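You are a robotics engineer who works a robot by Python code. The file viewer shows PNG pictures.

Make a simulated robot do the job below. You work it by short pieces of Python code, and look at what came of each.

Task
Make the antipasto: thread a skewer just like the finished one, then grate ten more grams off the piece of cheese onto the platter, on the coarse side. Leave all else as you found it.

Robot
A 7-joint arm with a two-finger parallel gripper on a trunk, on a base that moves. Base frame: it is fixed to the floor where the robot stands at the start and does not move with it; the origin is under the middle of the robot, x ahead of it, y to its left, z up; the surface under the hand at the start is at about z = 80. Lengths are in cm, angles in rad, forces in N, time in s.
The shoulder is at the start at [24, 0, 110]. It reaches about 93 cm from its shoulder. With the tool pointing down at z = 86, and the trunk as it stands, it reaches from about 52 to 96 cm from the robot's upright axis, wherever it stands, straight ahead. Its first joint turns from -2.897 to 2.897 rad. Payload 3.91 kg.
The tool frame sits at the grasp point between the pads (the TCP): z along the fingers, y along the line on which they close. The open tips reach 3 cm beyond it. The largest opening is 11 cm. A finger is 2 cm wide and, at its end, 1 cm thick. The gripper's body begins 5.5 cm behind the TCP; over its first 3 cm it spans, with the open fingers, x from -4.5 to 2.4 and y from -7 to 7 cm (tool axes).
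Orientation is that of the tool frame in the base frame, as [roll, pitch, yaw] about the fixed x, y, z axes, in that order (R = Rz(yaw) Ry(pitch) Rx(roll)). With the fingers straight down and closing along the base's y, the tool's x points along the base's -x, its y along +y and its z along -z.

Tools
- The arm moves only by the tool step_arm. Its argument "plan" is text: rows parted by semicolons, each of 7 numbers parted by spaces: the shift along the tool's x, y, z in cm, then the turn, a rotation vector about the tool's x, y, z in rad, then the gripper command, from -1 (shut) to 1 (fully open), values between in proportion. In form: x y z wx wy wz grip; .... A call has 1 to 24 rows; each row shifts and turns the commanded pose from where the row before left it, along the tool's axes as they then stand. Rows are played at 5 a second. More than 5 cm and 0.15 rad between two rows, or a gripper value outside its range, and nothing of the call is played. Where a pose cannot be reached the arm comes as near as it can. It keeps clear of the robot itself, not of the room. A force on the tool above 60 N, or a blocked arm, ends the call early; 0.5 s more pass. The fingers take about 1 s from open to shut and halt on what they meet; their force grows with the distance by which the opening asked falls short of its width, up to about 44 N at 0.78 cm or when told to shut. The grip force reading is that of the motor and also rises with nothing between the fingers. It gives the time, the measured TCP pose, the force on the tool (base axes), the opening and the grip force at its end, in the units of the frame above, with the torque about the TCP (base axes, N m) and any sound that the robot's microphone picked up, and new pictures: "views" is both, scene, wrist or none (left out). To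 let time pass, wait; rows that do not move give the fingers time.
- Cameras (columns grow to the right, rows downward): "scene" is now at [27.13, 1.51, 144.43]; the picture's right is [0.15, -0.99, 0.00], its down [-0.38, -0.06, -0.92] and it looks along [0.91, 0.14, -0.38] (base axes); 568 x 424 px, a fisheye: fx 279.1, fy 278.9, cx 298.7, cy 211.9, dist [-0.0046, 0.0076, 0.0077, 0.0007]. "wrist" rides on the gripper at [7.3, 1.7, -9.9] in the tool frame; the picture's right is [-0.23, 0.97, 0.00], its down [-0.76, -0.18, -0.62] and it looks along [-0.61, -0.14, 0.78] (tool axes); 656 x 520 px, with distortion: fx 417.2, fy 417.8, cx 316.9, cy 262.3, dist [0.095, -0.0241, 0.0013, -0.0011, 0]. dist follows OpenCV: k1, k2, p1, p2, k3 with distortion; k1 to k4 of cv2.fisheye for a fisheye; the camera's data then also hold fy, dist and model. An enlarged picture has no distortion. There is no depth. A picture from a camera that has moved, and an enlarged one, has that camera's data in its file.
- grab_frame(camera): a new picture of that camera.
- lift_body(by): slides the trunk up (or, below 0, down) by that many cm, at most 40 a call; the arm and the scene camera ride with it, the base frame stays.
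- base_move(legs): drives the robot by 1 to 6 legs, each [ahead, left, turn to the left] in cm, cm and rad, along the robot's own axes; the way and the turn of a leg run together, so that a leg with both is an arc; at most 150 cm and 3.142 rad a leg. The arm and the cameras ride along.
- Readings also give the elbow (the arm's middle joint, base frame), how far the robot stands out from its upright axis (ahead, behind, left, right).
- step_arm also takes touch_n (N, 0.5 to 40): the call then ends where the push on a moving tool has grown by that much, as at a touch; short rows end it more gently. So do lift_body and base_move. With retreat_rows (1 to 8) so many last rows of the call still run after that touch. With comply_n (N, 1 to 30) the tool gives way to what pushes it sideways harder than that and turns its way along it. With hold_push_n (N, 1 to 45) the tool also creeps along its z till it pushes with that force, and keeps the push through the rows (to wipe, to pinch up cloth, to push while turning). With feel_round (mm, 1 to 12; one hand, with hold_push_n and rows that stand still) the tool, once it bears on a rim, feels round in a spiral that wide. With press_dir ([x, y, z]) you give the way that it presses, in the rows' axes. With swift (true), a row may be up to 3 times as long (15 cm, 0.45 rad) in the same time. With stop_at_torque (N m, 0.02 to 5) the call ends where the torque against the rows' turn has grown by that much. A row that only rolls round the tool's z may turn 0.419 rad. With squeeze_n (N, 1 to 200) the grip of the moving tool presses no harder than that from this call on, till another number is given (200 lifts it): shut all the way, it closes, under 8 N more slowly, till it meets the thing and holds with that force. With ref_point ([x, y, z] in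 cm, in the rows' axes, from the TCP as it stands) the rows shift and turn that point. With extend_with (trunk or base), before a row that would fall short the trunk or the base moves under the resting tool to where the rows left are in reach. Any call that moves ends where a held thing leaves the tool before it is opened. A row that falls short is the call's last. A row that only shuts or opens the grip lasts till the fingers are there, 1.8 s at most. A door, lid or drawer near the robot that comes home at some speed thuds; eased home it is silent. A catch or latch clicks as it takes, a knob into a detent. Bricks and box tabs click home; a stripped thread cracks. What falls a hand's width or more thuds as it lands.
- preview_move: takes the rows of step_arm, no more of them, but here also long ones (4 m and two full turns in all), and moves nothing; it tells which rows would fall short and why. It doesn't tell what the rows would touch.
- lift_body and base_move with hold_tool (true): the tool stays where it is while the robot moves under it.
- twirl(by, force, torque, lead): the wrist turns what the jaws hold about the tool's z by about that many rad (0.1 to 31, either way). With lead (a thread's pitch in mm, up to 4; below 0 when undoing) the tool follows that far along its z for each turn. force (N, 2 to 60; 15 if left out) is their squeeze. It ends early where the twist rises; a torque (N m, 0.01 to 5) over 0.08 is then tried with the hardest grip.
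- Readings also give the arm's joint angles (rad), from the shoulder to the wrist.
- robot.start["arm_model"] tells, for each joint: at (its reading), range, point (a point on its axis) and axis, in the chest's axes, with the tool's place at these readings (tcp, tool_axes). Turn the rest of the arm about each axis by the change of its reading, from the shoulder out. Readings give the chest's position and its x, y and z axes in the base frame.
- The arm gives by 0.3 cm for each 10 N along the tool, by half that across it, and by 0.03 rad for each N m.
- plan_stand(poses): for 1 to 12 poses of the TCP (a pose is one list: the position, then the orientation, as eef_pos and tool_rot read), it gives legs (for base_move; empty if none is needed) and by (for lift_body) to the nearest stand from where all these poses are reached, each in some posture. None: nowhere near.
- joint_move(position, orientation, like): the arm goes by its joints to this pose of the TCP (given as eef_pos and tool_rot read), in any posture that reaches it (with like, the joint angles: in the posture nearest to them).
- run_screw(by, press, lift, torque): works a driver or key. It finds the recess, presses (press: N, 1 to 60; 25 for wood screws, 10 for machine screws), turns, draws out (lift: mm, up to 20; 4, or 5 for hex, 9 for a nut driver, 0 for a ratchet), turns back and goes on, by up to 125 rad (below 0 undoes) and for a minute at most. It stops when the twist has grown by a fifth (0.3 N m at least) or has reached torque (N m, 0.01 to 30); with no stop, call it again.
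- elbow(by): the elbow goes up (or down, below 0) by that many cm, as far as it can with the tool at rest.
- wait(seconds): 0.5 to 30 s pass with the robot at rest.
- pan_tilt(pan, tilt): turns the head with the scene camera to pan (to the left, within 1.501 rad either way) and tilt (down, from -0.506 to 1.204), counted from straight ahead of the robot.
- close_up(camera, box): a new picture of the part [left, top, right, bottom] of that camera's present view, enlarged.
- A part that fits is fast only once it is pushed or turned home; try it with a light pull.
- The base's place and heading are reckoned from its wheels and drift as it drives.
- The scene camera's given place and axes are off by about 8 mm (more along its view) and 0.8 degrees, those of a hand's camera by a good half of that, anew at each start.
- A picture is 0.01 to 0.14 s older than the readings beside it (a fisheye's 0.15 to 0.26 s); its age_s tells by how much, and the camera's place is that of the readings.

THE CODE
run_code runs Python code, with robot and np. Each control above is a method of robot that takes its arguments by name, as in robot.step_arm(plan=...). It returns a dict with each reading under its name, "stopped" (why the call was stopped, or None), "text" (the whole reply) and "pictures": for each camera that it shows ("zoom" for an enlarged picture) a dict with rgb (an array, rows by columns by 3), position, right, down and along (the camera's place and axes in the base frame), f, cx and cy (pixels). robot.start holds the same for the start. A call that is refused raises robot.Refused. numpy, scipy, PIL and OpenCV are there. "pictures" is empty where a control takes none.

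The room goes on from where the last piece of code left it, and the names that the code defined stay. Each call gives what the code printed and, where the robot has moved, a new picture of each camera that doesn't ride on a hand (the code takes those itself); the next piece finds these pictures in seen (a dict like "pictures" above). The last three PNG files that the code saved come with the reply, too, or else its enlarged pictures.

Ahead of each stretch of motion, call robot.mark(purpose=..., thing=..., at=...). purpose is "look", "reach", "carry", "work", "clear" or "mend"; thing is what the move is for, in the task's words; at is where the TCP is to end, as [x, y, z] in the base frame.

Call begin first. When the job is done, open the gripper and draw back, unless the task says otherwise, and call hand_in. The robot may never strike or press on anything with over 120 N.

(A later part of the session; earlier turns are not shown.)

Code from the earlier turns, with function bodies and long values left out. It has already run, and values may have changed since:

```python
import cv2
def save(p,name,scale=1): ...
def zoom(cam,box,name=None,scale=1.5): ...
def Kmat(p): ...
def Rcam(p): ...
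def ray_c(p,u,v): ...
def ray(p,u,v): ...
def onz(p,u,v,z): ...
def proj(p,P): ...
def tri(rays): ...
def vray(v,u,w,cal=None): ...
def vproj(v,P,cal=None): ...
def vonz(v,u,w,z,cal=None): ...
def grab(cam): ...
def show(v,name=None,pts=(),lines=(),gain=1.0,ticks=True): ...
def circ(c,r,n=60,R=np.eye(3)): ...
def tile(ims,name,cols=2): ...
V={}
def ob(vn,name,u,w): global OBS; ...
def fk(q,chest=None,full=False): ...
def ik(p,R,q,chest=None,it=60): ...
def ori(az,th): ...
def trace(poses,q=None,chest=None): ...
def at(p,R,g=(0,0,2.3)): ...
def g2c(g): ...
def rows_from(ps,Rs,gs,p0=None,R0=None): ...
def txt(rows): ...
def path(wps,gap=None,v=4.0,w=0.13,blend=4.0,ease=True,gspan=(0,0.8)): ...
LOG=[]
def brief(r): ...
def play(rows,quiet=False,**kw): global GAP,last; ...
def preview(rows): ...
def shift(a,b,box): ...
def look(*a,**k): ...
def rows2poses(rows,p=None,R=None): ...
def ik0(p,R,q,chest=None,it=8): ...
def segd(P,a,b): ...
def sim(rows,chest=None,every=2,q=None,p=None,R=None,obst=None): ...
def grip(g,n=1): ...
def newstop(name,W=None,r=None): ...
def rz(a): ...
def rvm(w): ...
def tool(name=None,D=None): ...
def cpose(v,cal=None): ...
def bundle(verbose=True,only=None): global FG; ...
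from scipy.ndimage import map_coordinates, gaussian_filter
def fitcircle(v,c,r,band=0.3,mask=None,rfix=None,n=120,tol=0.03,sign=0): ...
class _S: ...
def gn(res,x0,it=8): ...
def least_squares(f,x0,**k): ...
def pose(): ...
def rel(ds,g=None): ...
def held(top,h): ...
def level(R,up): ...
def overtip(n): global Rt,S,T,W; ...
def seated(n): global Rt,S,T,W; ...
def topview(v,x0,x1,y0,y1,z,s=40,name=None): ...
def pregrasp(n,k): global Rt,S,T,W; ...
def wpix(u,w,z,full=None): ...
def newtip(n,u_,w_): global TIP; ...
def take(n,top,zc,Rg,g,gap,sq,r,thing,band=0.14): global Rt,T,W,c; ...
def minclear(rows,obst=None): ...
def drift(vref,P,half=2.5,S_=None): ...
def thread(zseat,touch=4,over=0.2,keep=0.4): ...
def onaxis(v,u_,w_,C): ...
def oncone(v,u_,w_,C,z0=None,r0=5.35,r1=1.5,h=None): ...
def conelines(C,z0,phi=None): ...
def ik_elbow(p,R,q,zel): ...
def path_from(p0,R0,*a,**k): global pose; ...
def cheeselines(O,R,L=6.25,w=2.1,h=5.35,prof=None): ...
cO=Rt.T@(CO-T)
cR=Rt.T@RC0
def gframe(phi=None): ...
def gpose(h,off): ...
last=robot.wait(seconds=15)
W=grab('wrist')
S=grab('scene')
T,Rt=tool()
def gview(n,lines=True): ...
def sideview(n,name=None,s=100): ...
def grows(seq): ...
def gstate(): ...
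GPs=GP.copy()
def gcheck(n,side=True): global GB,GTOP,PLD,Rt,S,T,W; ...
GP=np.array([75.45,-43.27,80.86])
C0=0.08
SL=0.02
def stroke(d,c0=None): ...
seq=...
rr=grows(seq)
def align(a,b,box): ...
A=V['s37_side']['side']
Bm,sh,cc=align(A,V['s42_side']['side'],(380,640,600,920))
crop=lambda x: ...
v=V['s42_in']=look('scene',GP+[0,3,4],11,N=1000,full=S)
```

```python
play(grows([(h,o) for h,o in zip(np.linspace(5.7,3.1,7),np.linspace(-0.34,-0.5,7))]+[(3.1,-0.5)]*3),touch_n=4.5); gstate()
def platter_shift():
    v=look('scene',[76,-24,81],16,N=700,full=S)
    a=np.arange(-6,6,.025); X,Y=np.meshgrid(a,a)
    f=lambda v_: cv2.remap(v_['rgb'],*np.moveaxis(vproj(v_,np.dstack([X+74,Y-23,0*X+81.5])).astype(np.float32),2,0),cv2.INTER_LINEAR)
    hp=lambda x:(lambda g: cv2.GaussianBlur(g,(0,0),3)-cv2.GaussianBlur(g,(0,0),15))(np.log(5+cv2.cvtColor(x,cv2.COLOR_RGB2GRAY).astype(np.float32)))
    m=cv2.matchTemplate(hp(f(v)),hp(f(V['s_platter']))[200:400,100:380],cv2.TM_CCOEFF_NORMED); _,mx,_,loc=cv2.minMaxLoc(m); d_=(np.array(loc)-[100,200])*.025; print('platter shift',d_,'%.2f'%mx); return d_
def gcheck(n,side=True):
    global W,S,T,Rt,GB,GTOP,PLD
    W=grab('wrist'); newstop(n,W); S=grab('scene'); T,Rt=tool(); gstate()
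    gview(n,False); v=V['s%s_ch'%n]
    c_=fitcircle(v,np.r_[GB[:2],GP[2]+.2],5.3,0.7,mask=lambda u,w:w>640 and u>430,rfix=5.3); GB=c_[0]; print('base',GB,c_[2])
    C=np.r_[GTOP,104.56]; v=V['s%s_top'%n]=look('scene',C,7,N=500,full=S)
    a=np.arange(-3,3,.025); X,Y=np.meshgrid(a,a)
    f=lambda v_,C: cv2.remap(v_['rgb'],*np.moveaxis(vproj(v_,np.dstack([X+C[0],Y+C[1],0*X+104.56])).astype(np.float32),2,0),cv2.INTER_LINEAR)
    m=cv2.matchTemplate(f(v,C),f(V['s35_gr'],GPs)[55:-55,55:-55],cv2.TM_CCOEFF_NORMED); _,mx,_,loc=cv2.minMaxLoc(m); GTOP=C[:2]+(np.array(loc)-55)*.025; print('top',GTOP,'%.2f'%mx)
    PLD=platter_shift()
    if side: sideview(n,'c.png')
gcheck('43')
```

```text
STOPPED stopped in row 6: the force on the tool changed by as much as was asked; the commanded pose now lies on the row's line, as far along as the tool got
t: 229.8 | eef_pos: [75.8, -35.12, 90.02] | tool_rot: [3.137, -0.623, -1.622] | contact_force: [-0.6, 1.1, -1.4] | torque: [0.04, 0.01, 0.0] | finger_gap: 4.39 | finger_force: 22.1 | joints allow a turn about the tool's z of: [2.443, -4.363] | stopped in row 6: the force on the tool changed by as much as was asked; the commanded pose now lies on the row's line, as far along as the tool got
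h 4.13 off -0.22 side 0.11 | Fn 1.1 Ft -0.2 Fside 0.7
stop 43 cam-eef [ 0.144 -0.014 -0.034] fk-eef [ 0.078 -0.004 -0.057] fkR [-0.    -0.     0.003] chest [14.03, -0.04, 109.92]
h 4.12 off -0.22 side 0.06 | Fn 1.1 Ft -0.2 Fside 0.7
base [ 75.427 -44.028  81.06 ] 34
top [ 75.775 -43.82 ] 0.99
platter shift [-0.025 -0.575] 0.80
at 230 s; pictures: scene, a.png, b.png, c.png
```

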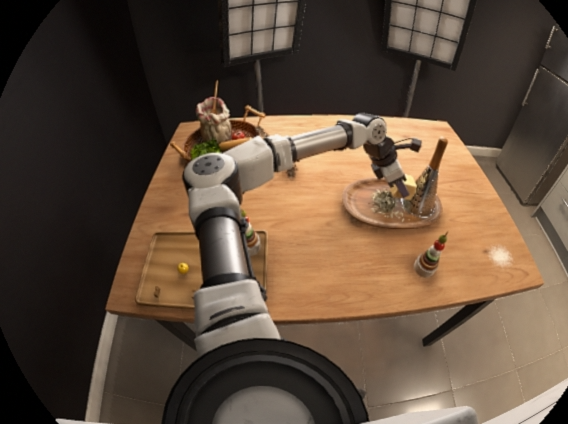

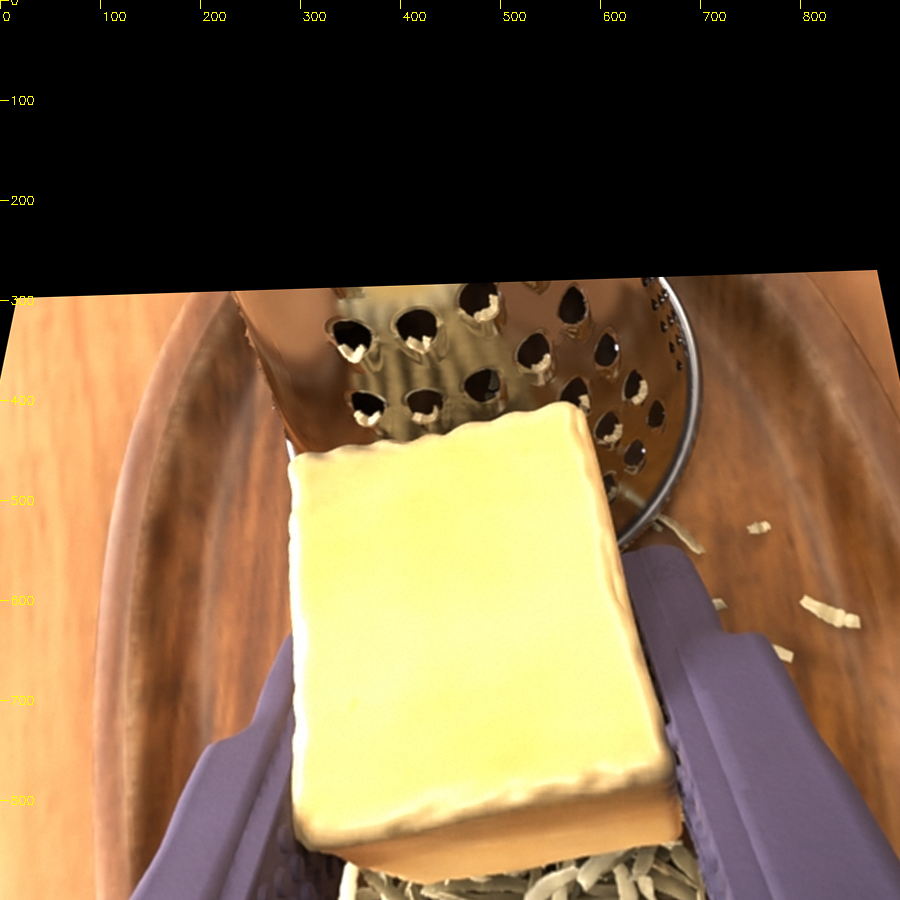

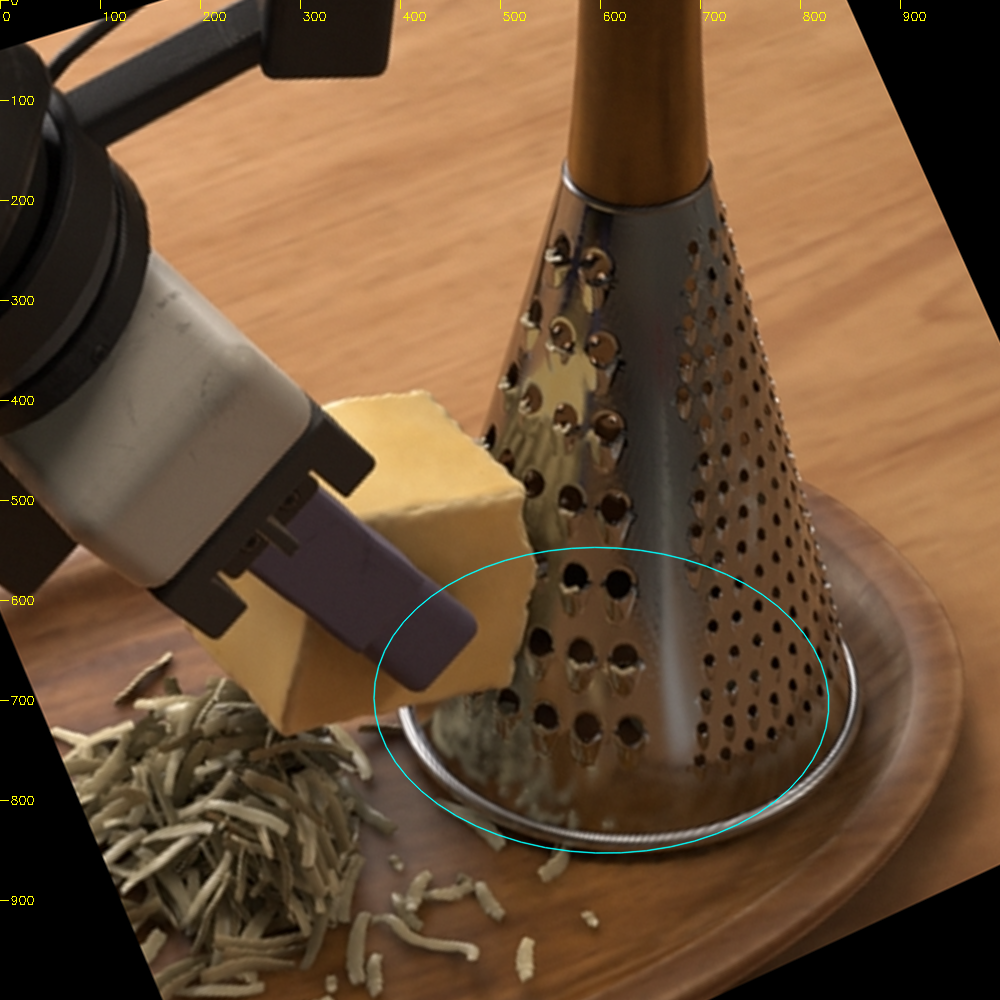

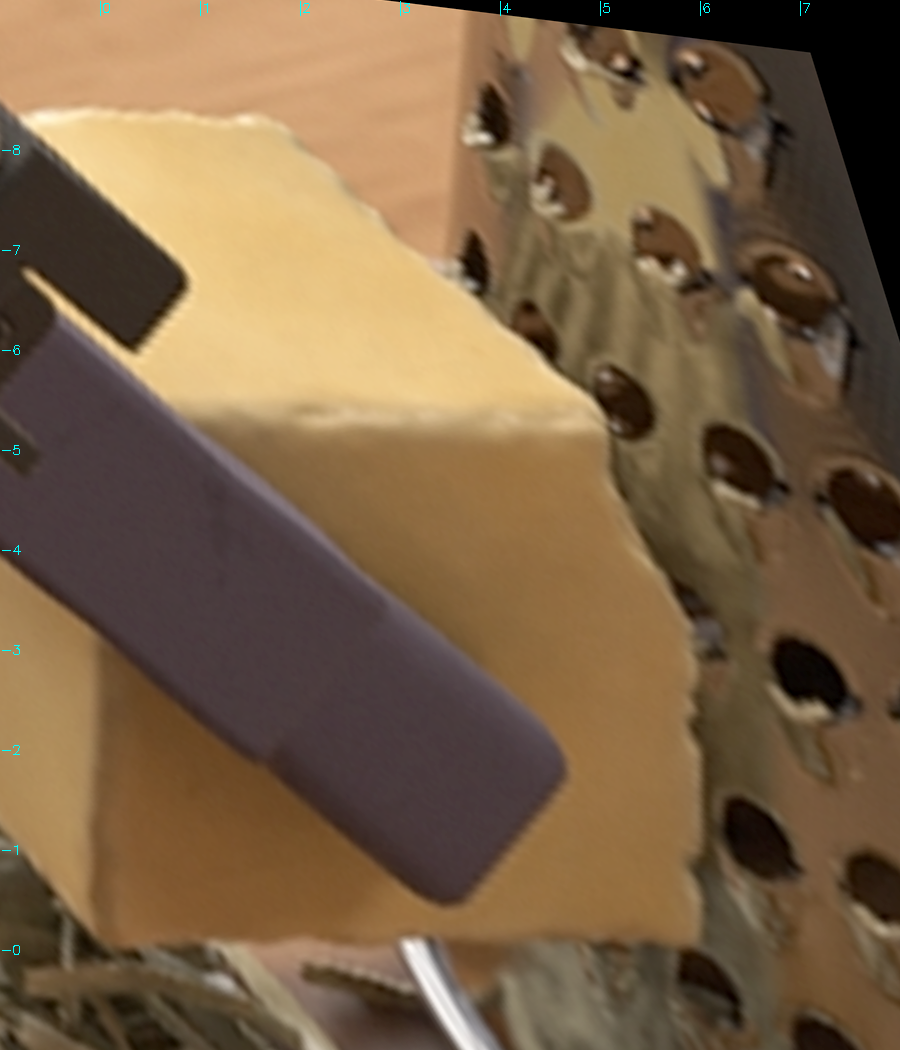

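```python
C0=-0.2; SL=0.015
def stroke(d,c0=None):
    c0=C0 if c0 is None else c0
    prof=[(8.7,0.08),(7.8,-0.5*d),(6.8,-0.9*d),(5.8,-d),(4.8,-d),(3.8,-0.9*d),(2.9,0.0),(2.6,0.45),(4.6,0.7),(7.6,0.7),(9.3,0.5)]
    return [(h,c0+SL*(h-3.3)+o) for h,o in prof]
play(grows([(4.2,0.3),(7,0.55),(9.3,0.45)]+stroke(0.28)+stroke(0.33)[:8]+[(6,0.55),(9.3,0.45)])); gcheck('44')
```

```text
t: 235.2 | eef_pos: [75.8, -35.75, 95.46] | tool_rot: [3.136, -0.63, -1.62] | contact_force: [-0.6, 1.2, -1.3] | torque: [0.03, 0.03, 0.01] | finger_gap: 4.39 | finger_force: 22.0 | joints allow a turn about the tool's z of: [2.443, -4.014]
stop 44 cam-eef [-0.084  0.077 -0.086] fk-eef [-0.037  0.067 -0.142] fkR [ 0.003 -0.     0.001] chest [14.02, -0.05, 109.92]
h 9.40 off 0.49 side 0.10 | Fn 1.2 Ft -0.1 Fside 0.7
base [ 75.343 -44.1    81.06 ] 39
top [ 75.675 -43.945] 0.99
platter shift [-0.1 -0.9] 0.80
at 237 s; pictures: scene, a.png, b.png, c.png
```

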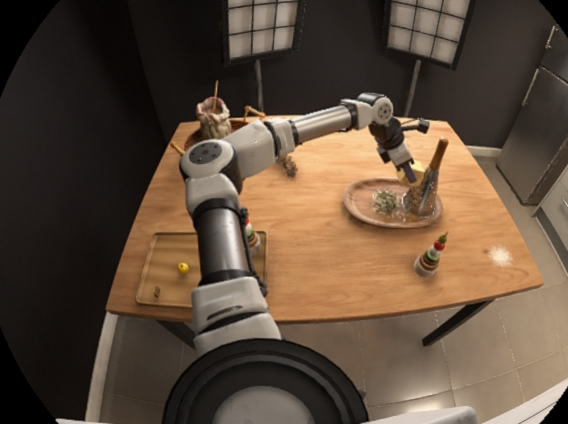

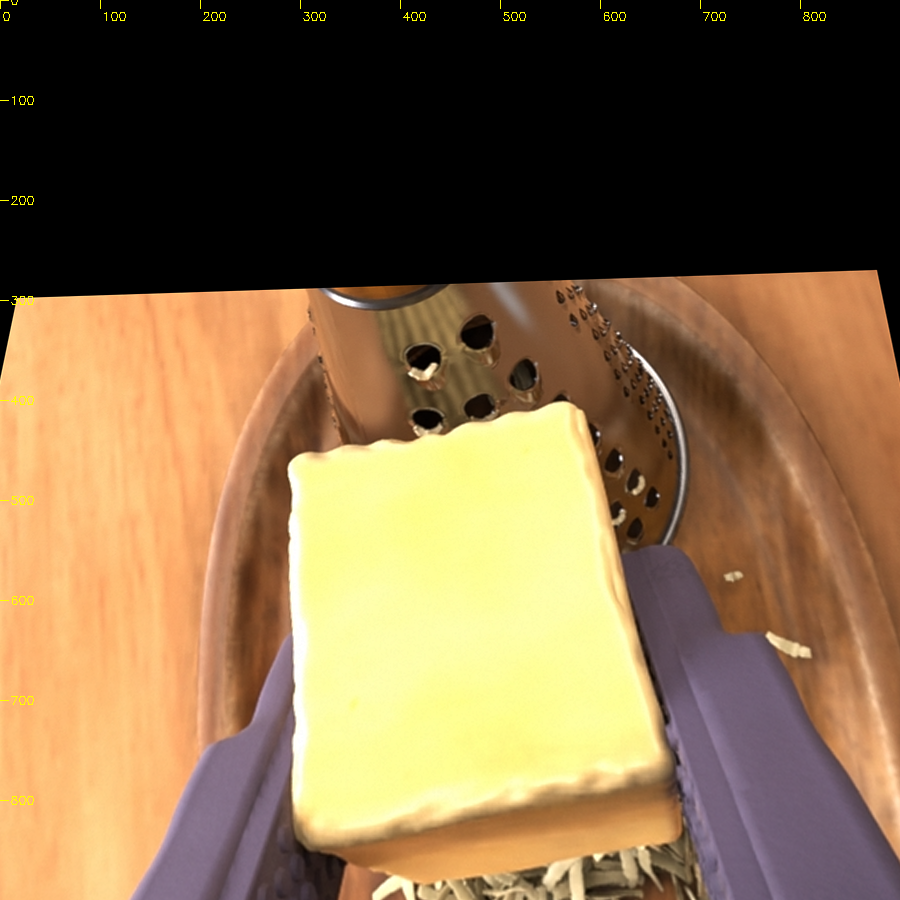

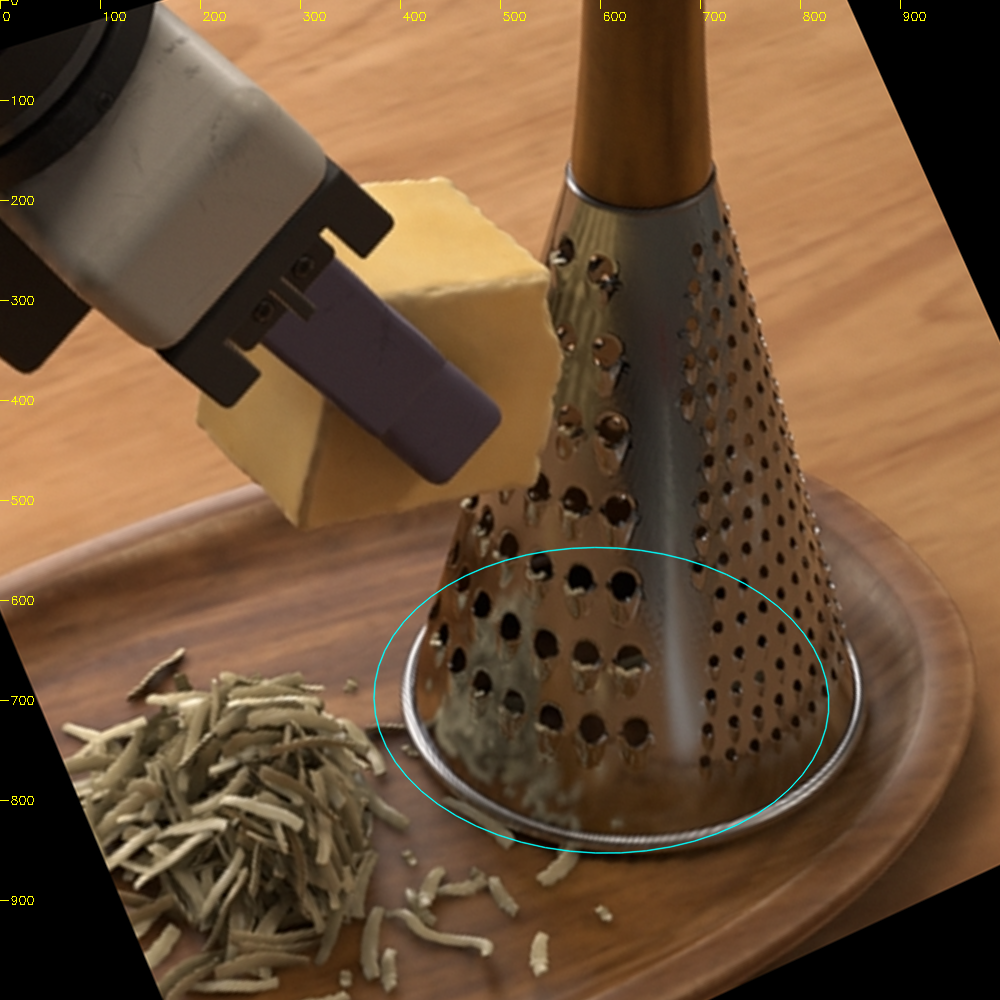

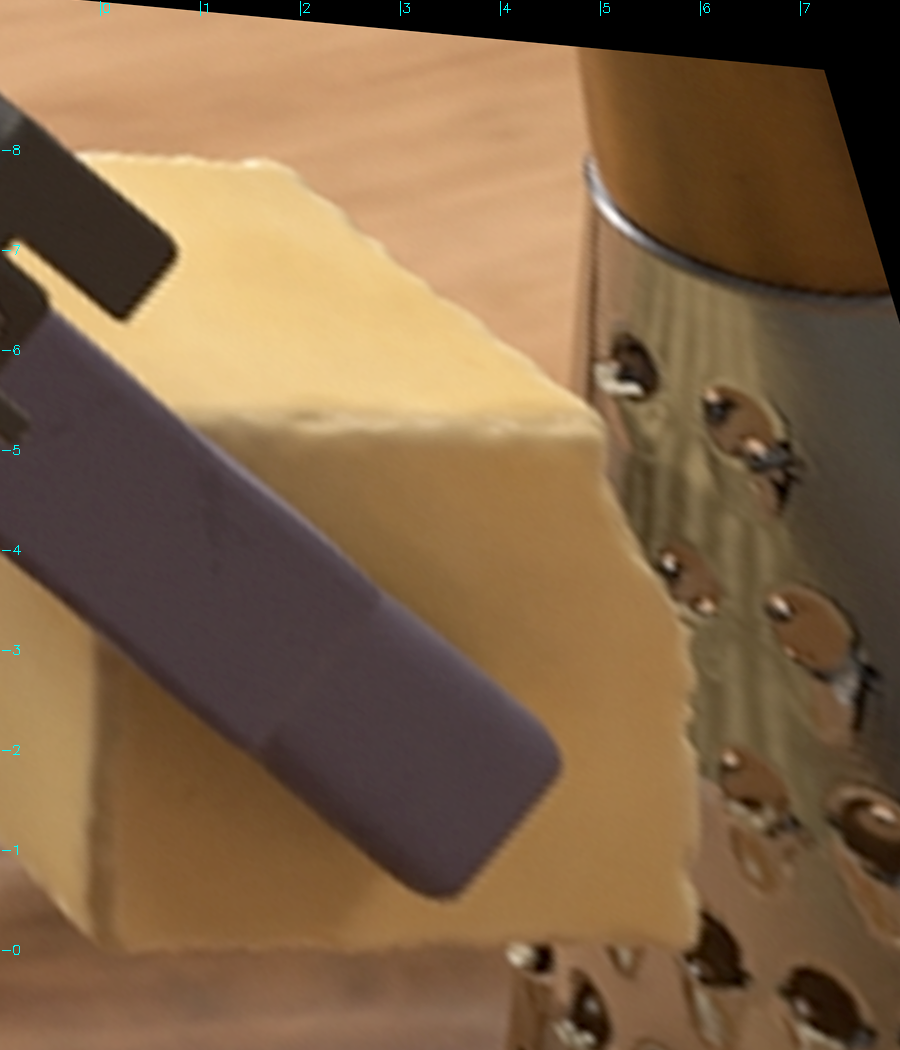

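```python
def profile(n):
    im=gaussian_filter(V['s%s_side'%n]['side'].astype(float),(2,2,0)); ref=V['s42_side']['side']
    _,sh,cc=align(ref,V['s%s_side'%n]['side'],(380,640,575,920)); _,sh2,cc2=align(ref,V['s%s_side'%n]['side'],(60,700,260,980))
    out=[]
    for y in range(440,935,5):
        yy=int(round(y+sh[1])); row=im[yy]; x0=int(470+sh[0]) if (y<660 or y>890) else int(562+sh[0])
        c=np.median(im[yy-2:yy+3,x0+4:x0+16].reshape(-1,3),0); d_=(c[0]-row[x0+10:760,0])/c[0]+np.clip((row[x0+10:760,2]-c[2]*row[x0+10:760,0]/c[0])/c[0],0,None)*1.5
        i=np.argmax(d_>0.12); out.append(x0+10+i-sh[0])
    return np.arange(440,935,5),np.array(out),sh,sh2
def wear(n,name='a.png'):
    y,a,_,_=profile('42'); y,b,sh,sh2=profile(n); f=(y>470)&(y<540); g=(y>640)&(y<925)
    print('shift',sh,sh2,'facet %.3f'%(np.median((a-b)[f])/100),'front %.3f'%(np.median((a-b)[g])/100),[round(float(np.median((a-b)[(y>l)&(y<l+70)]))/100,2) for l in(640,710,780,855)])
    A=V['s42_side']['side']; Bm,_,_=align(A,V['s%s_side'%n]['side'],(380,640,575,920))
    o=np.ascontiguousarray(Bm.copy())
    for yy,aa,bb in zip(y,a,b): cv2.circle(o,(int(aa),int(yy)),1,(0,170,170),-1); cv2.circle(o,(int(bb),int(yy)),1,(170,0,0),-1)
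    tile([crop(A),crop(Bm),crop(o)],name,3)
wear('37'); wear('44')
```

```text
shift [-7.339 -9.083] [-0.469 -9.057] facet -0.053 front -0.043 [-0.05, -0.03, -0.03, -0.03]
shift [5.228 2.915] [5.246 2.986] facet -0.008 front 0.002 [-0.01, 0.0, 0.01, 0.0]
at 237 s; pictures: a.png
```

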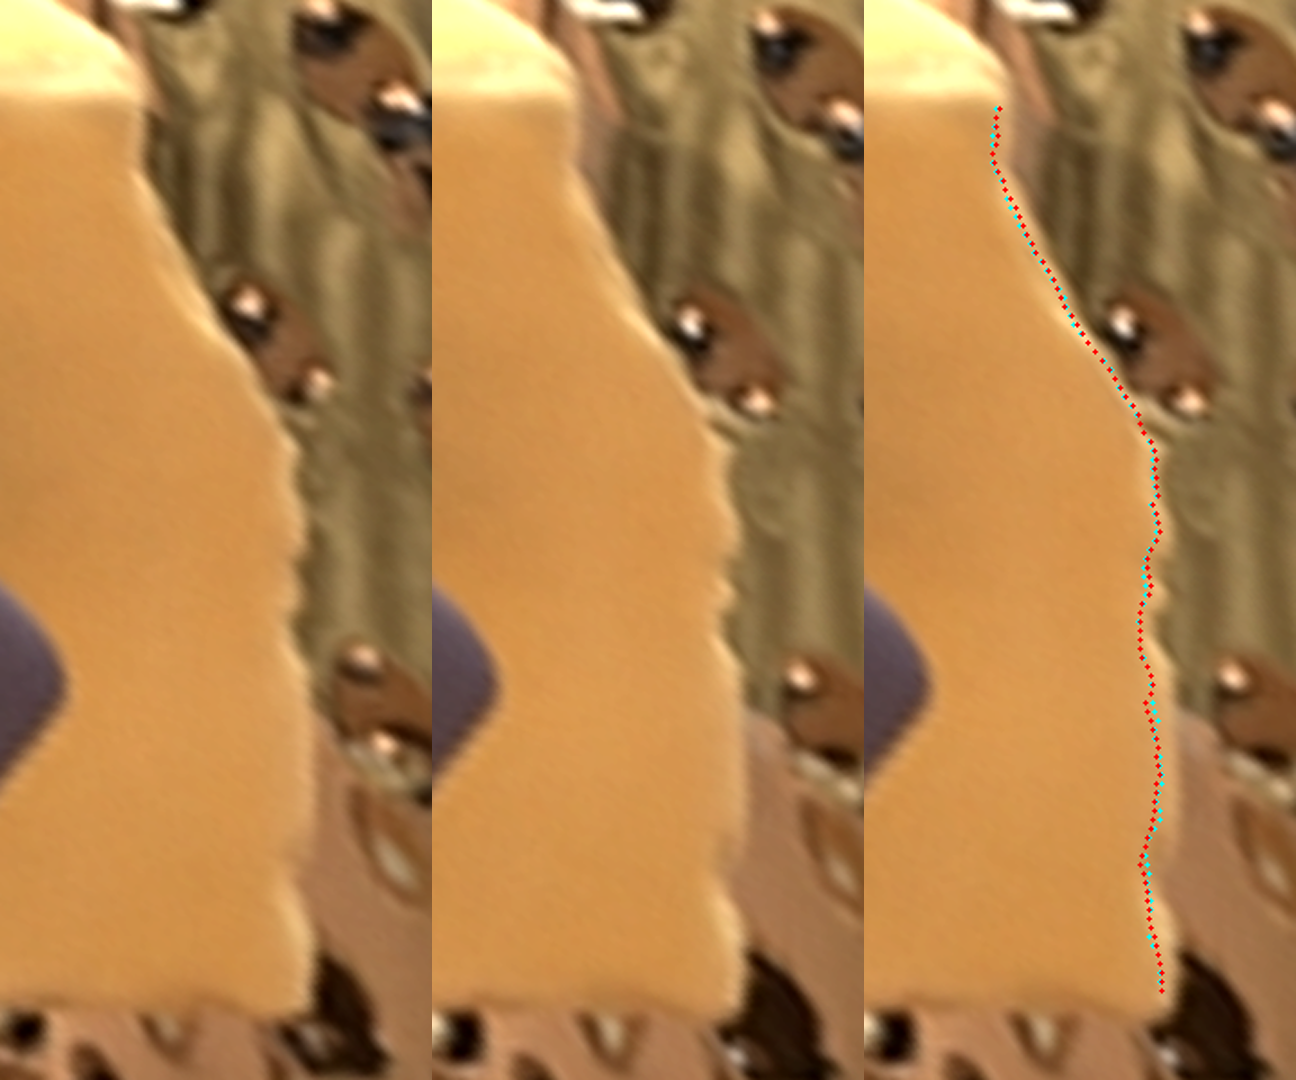

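```python
def avglook(cam,P,size,N,k=3,**kw):
    vs=[look(cam,P,size,N=N,**kw) for _ in range(k)]; vs[0]['rgb']=np.mean([v_['rgb'] for v_ in vs],0).astype(np.uint8); return vs[0]
Ph=vonz(V['w44_ch'],490,370,93.2)
v=avglook('wrist',Ph,3.6,800,full=W,up=None); a=show(v,gain=1.9)
v=avglook('scene',np.array([74,-40.5,85]),8,800,full=S); b=show(v,gain=1.9)
tile([a,b],'a.png')
z=lambda n: cv2.resize((255*(V[n]['rgb'][290:450,390:590]/255.)**(1/1.9)).astype(np.uint8),None,fx=2.6,fy=2.6,interpolation=cv2.INTER_CUBIC)
tile([z('w37_ch'),z('w42_ch'),z('w44_ch')],'b.png',3)
```

```text
at 237 s; pictures: a.png, b.png
```

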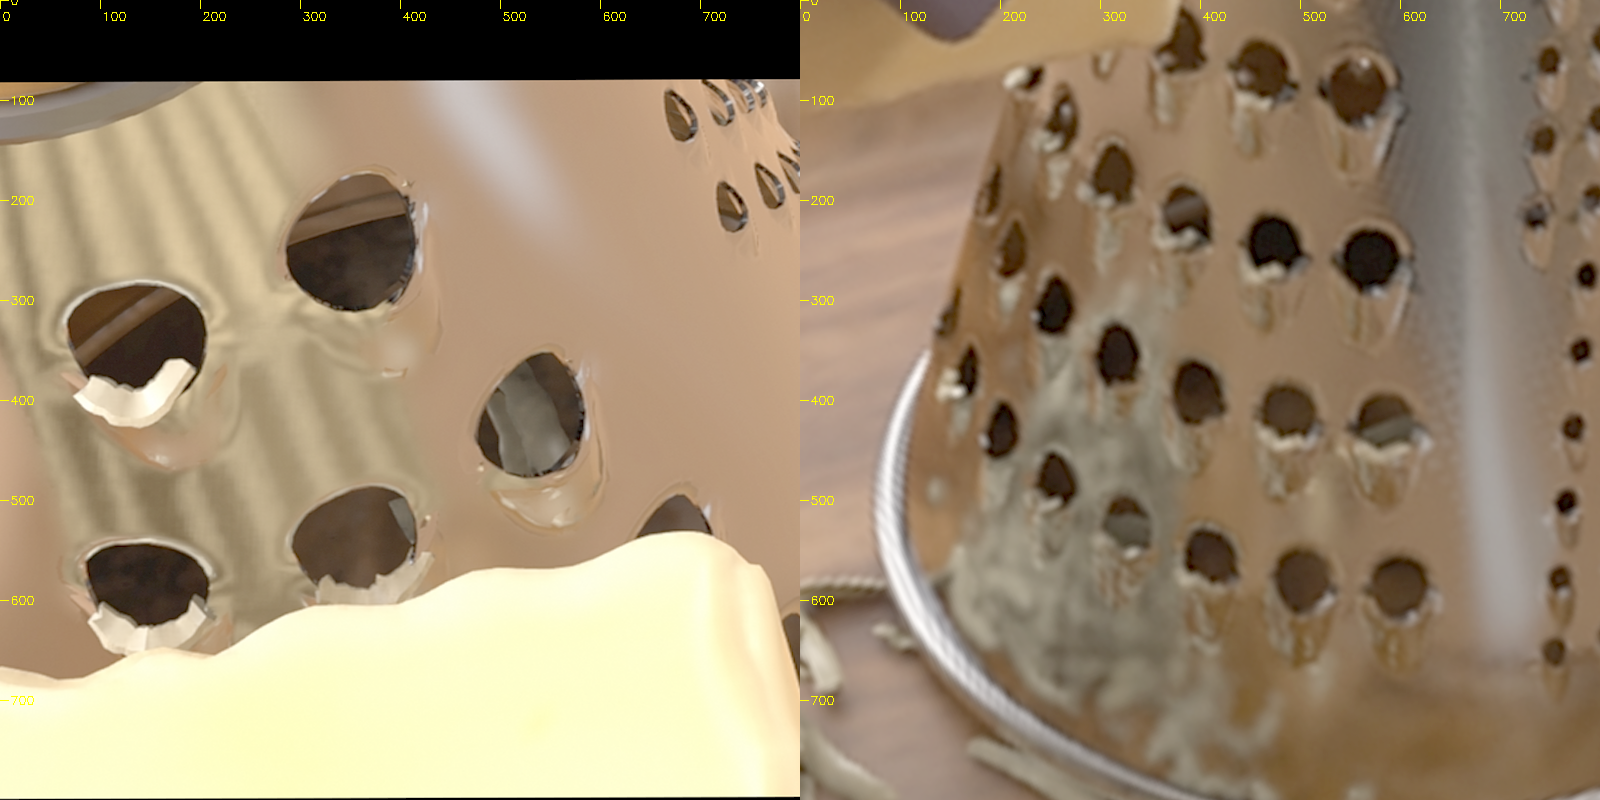

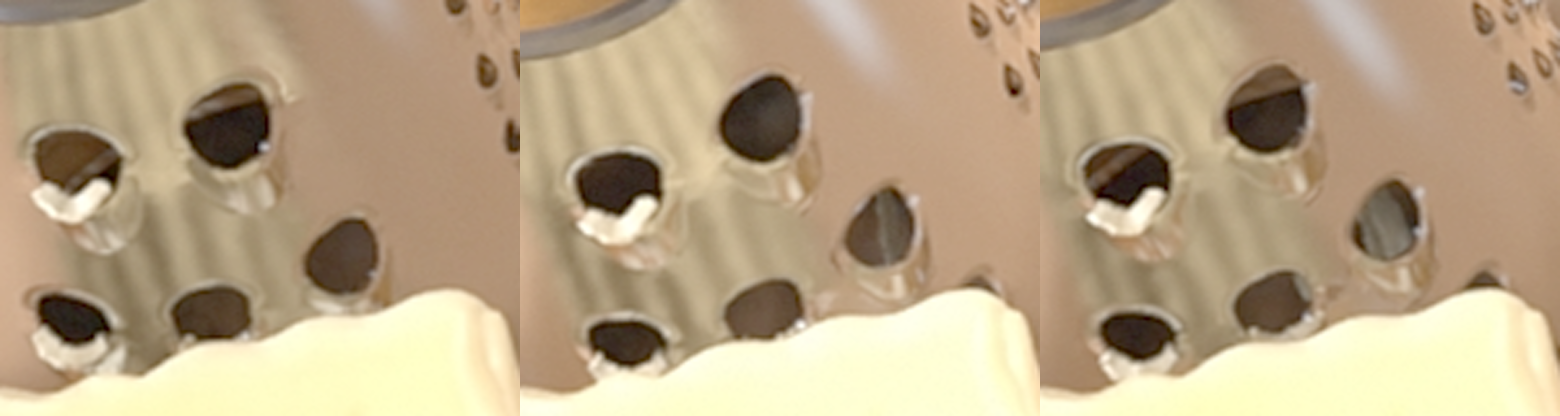

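```python
C0=-0.29; NS=0
def grate(n,d=0.3,feed=0.025):
    global C0,NS
    seq=[]
    for i in range(n): seq+=stroke(d,C0); C0-=feed; NS+=1
    rr=grows(seq)
    for i in range(0,len(rr),22):
        r_=play(rr[i:i+22],quiet=True)
        extra=[l for l in r_['text'].split('\n') if 'sound' in l or 'heard' in l]
        if extra: print(extra)
        if r_['stopped']: break
    brief(last)
grate(6); gcheck('45'); wear('45')
```

```text
t: 251.3 | eef_pos: [75.89, -36.3, 95.21] | tool_rot: [-3.134, -0.623, -1.627] | contact_force: [0.5, 0.2, -1.3] | torque: [0.02, 0.01, 0.03] | finger_gap: 4.39 | finger_force: 21.7 | joints allow a turn about the tool's z of: [2.443, -4.014]
stop 45 cam-eef [ 0.084 -0.058  0.002] fk-eef [-0.043 -0.003 -0.061] fkR [ 0.002  0.001 -0.002] chest [14.02, -0.05, 109.92]
h 9.29 off -0.10 side -0.13 | Fn 0.3 Ft 0.1 Fside -0.5
base [ 75.332 -44.359  81.06 ] 36
top [ 75.575 -44.195] 0.99
platter shift [-0.2   -1.275] 0.80
shift [ 2.477 -8.879] [ -0.5   -10.316] facet 0.035 front 0.035 [0.03, 0.04, 0.03, 0.04]
at 252 s; pictures: scene, b.png, c.png, a.png
```

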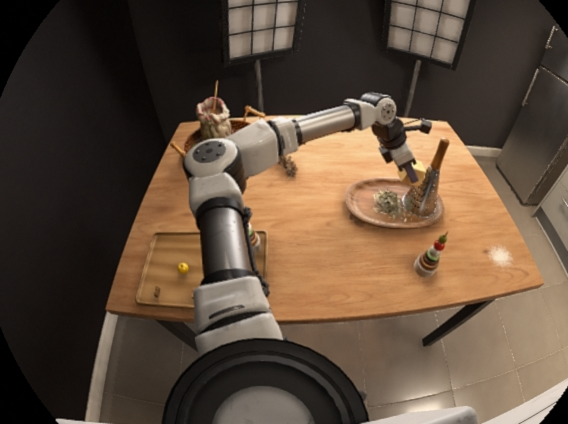

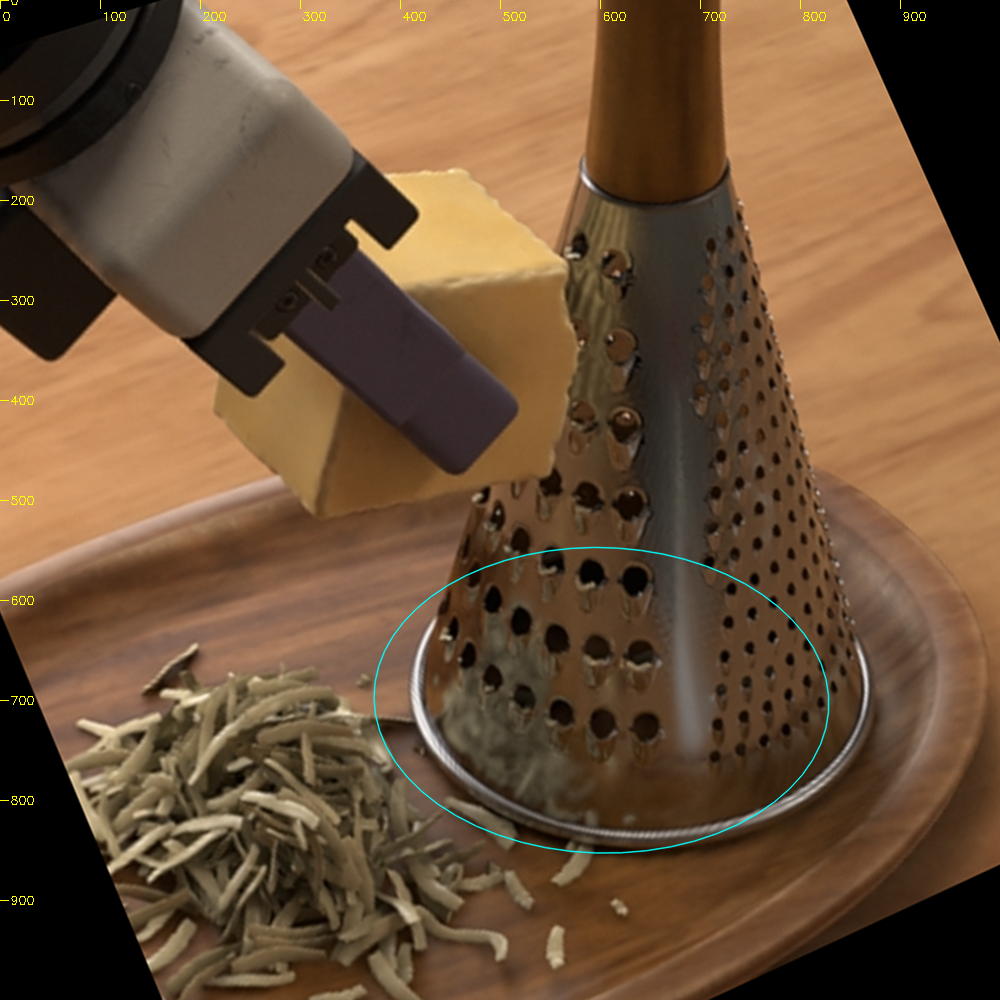

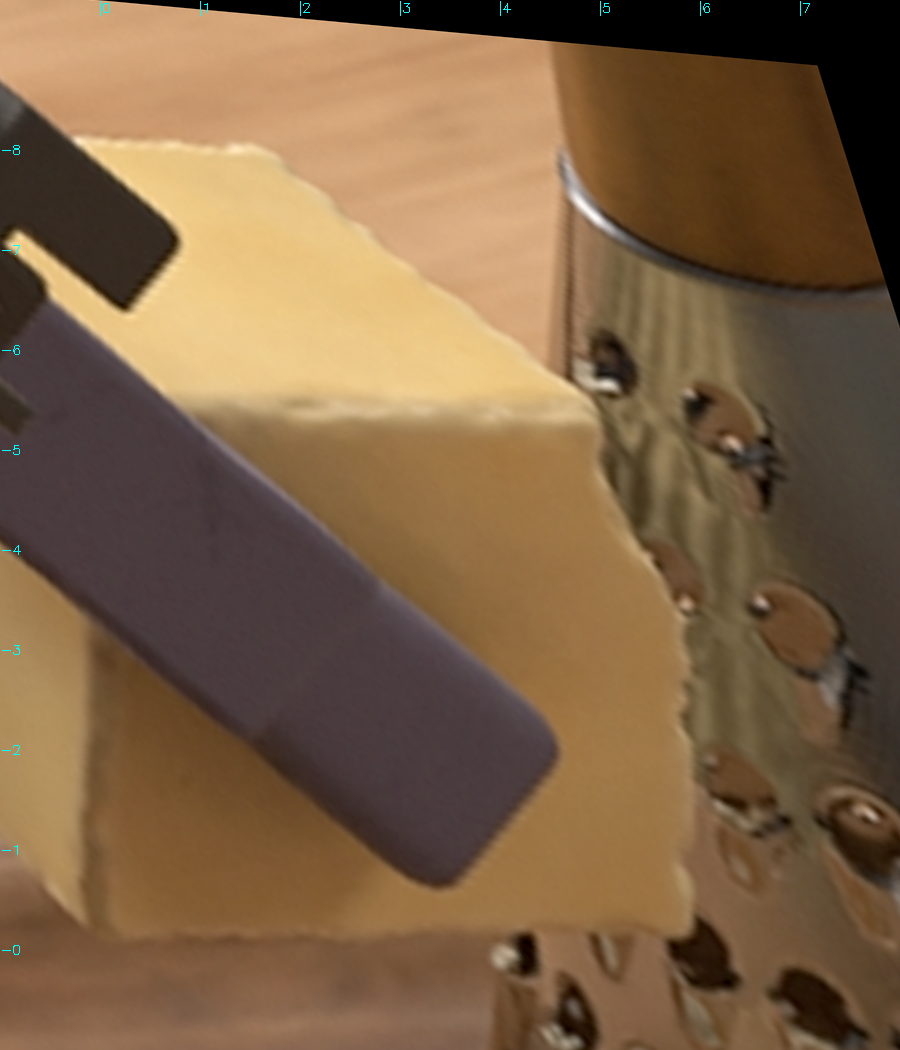

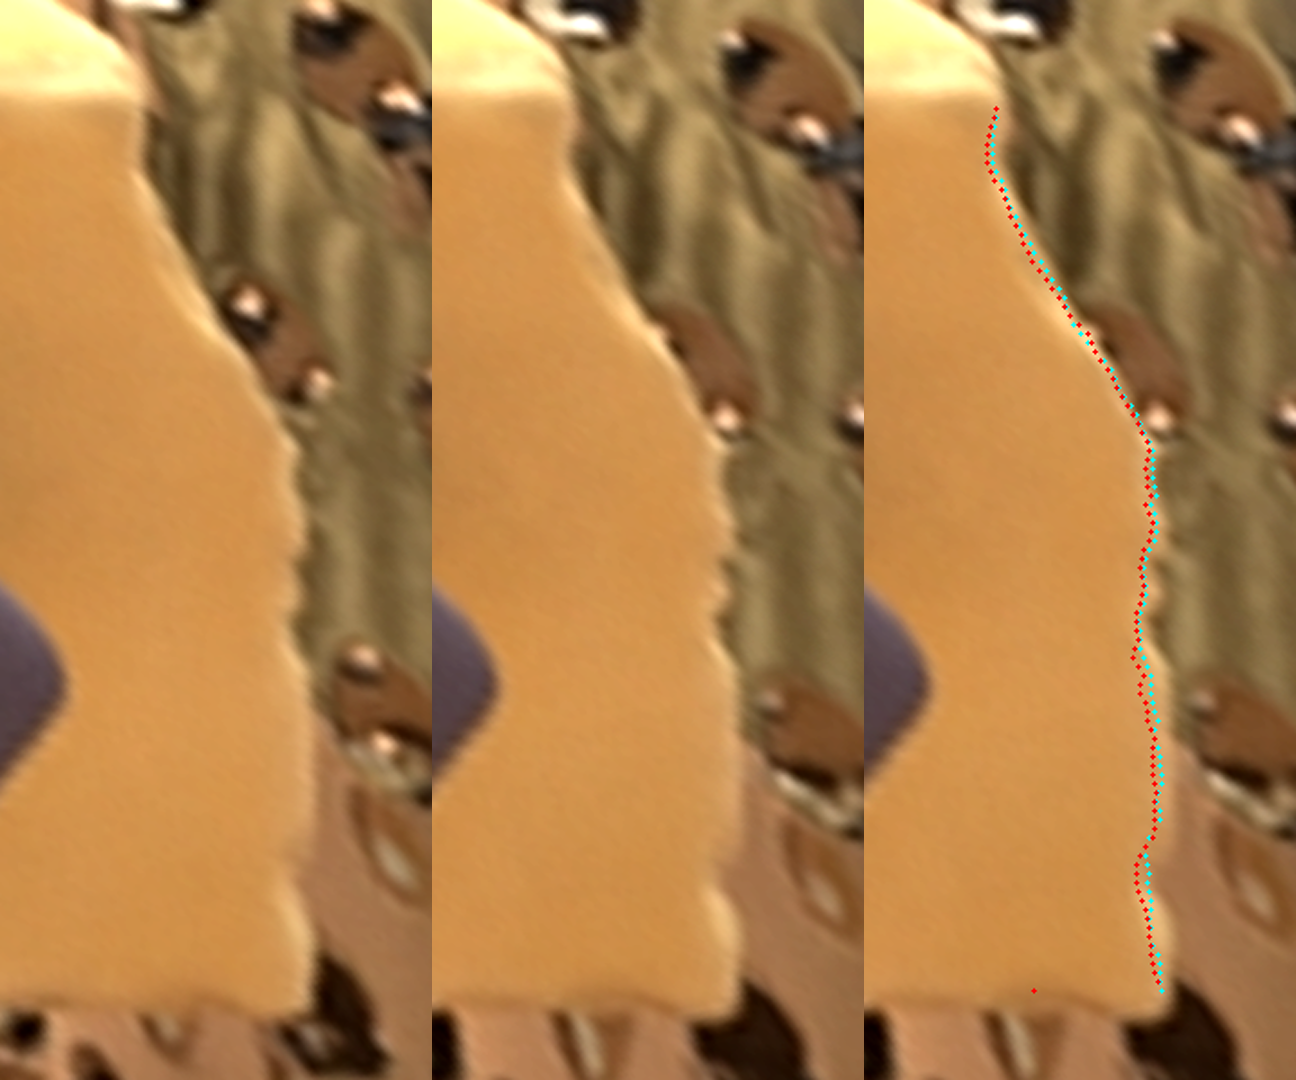

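```python
last=robot.wait(seconds=20); brief(last); WT1=last
W=grab('wrist'); newstop('45b',W); T,Rt=tool(); gstate()
v=avglook('scene',T+Rt@(cO+cR@[6.8,-1.0,3.0]),6.5,900,k=4); show(v,'a.png',gain=1.4)
```

```text
t: 271.8 | eef_pos: [75.91, -36.27, 95.17] | tool_rot: [-3.134, -0.623, -1.627] | contact_force: [-0.3, 0.3, -1.9] | mean force: [-0.04, -0.01, -1.43] | torque: [0.03, 0.02, 0.01] | finger_gap: 4.39 | finger_force: 21.6
stop 45b cam-eef [ 0.056 -0.06   0.022] fk-eef [-0.059  0.009 -0.002] fkR [ 0.     0.001 -0.001] chest [14.03, -0.04, 109.92]
h 9.25 off -0.08 side -0.14 | Fn 0.0 Ft 0.1 Fside 0.0
at 272 s; pictures: scene, a.png
```

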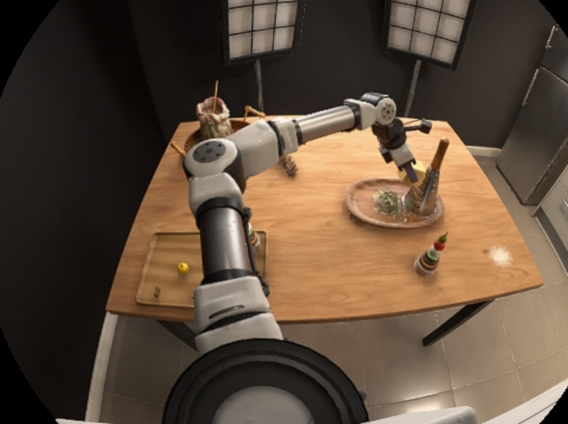

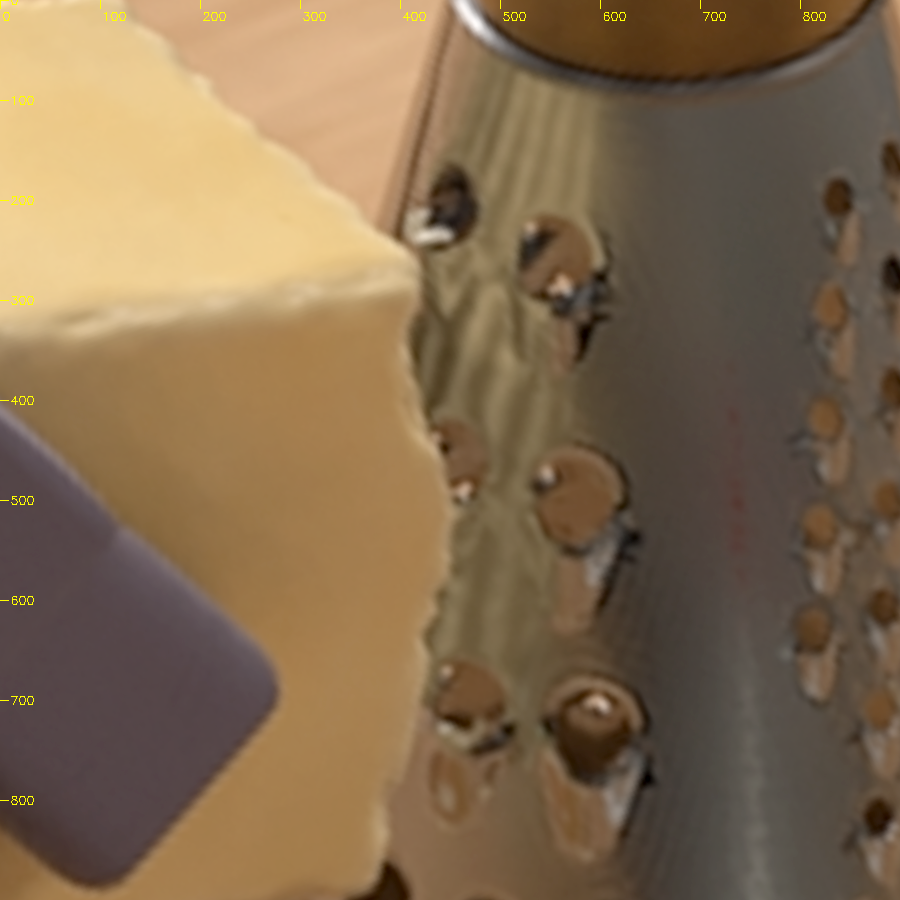

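```python
fc=cO+cR@[6.0,0,2.7]; Rl=ori(-146,58); tl=at([73.5,-32,93.5],Rl,fc)
e,n_,t_=gframe(); rr=path([(T+3*e,Rt),tl],blend=2,v=4,w=0.14); m=minclear(rr); print(len(rr),m); preview(rr); assert m[:4].min()>11 and m[4]>-0.3
robot.mark(purpose='look',thing='worn face of the cheese, to measure the grated amount',at=list(tl[0]))
play(rr); print(last['elbow'])
W=grab('wrist'); newstop('46',W); S=grab('scene'); T,Rt=tool()
v=V['s46_face']=avglook('scene',T+Rt@(cO+cR@[5,0,2.9]),8.5,1000,k=4,full=S); show(v,'a.png',gain=1.1)
v=avglook('scene',np.array([74,-41,85]),10,900,full=S); show(v,'b.png',gain=1.7); save(W,'c.png',1.3)
```

```text
10 [ 9.468  9.05  32.71  36.151 -0.   ]
10 rows: every row is in reach
Traceback (most recent call last):
  File "code81", line 3, in <module>
    e,n_,t_=gframe(); rr=path([(T+3*e,Rt),tl],blend=2,v=4,w=0.14); m=minclear(rr); print(len(rr),m); preview(rr); assert m[:4].min()>11 and m[4]>-0.3
                                                                                                                         ^^^^^^^^^^^^^^^^^^^^^^^^^^^^
AssertionError
at 272 s; pictures: scene
```

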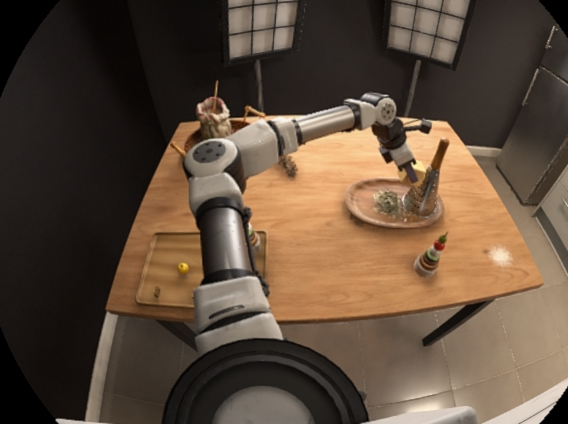

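```python
Rl=ori(-148,50); tl=at([72,-32,99],Rl,fc)
rr=path([(T+3*e+[0,0,1.5],Rt),tl],blend=2,v=4,w=0.14); m=minclear(rr); print(len(rr),m); sim(rr,every=3); assert m[:4].min()>12 and m[4]>-0.3
robot.mark(purpose='look',thing='worn face of the cheese, to measure the grated amount',at=list(tl[0]))
play(rr); print(last['elbow'])
W=grab('wrist'); newstop('46',W); S=grab('scene'); T,Rt=tool()
v=V['s46_face']=avglook('scene',T+Rt@(cO+cR@[5,0,2.9]),8.5,1000,k=4,full=S); show(v,'a.png',gain=1.1)
v=avglook('scene',np.array([74,-41,85]),10,900,full=S); show(v,'b.png',gain=1.7); save(W,'c.png',1.3)
```

```text
10 [12.201 12.101 33.874 38.452 -0.   ]
0 [ 76.  -34.8  95.9] [-0.35  1.6   1.53  1.51  1.25  1.06  0.53] e0.0 elbow [ 59.   9. 111.] ['up 15 fore 15 hand 35 cam 44']
3 [ 76.2 -31.8  98. ] [-0.33  1.52  1.41  1.32  1.04  1.33  1.01] e0.0 elbow [ 59.   8. 109.] ['up 13 fore 12 hand 35 cam 41']
6 [ 76.3 -30.2  99.4] [-0.19  1.51  1.35  1.03  0.92  1.68  1.43] e0.0 elbow [ 60.   4. 108.] ['up 12 fore 12 hand 36 cam 39']
9 [ 76.3 -29.3 100.2] [-0.08  1.53  1.34  0.81  0.89  1.89  1.66] e0.0 elbow [ 60.  -0. 109.] ['up 14 fore 14 hand 37 cam 38']
t: 274.1 | eef_pos: [76.36, -29.28, 100.3] | tool_rot: [3.141, -0.881, -2.579] | contact_force: [-0.2, 0.2, -1.5] | torque: [0.06, -0.01, 0.02] | finger_gap: 4.39 | finger_force: 21.4 | joints allow a turn about the tool's z of: [1.396, -5.061]
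[60.49, -0.58, 109.37]
stop 46 cam-eef [-0.092  0.014  0.027] fk-eef [-0.03   0.046 -0.164] fkR [ 0.002  0.001 -0.001] chest [14.02, -0.06, 109.93]
at 275 s; pictures: scene, a.png, b.png, c.png
```

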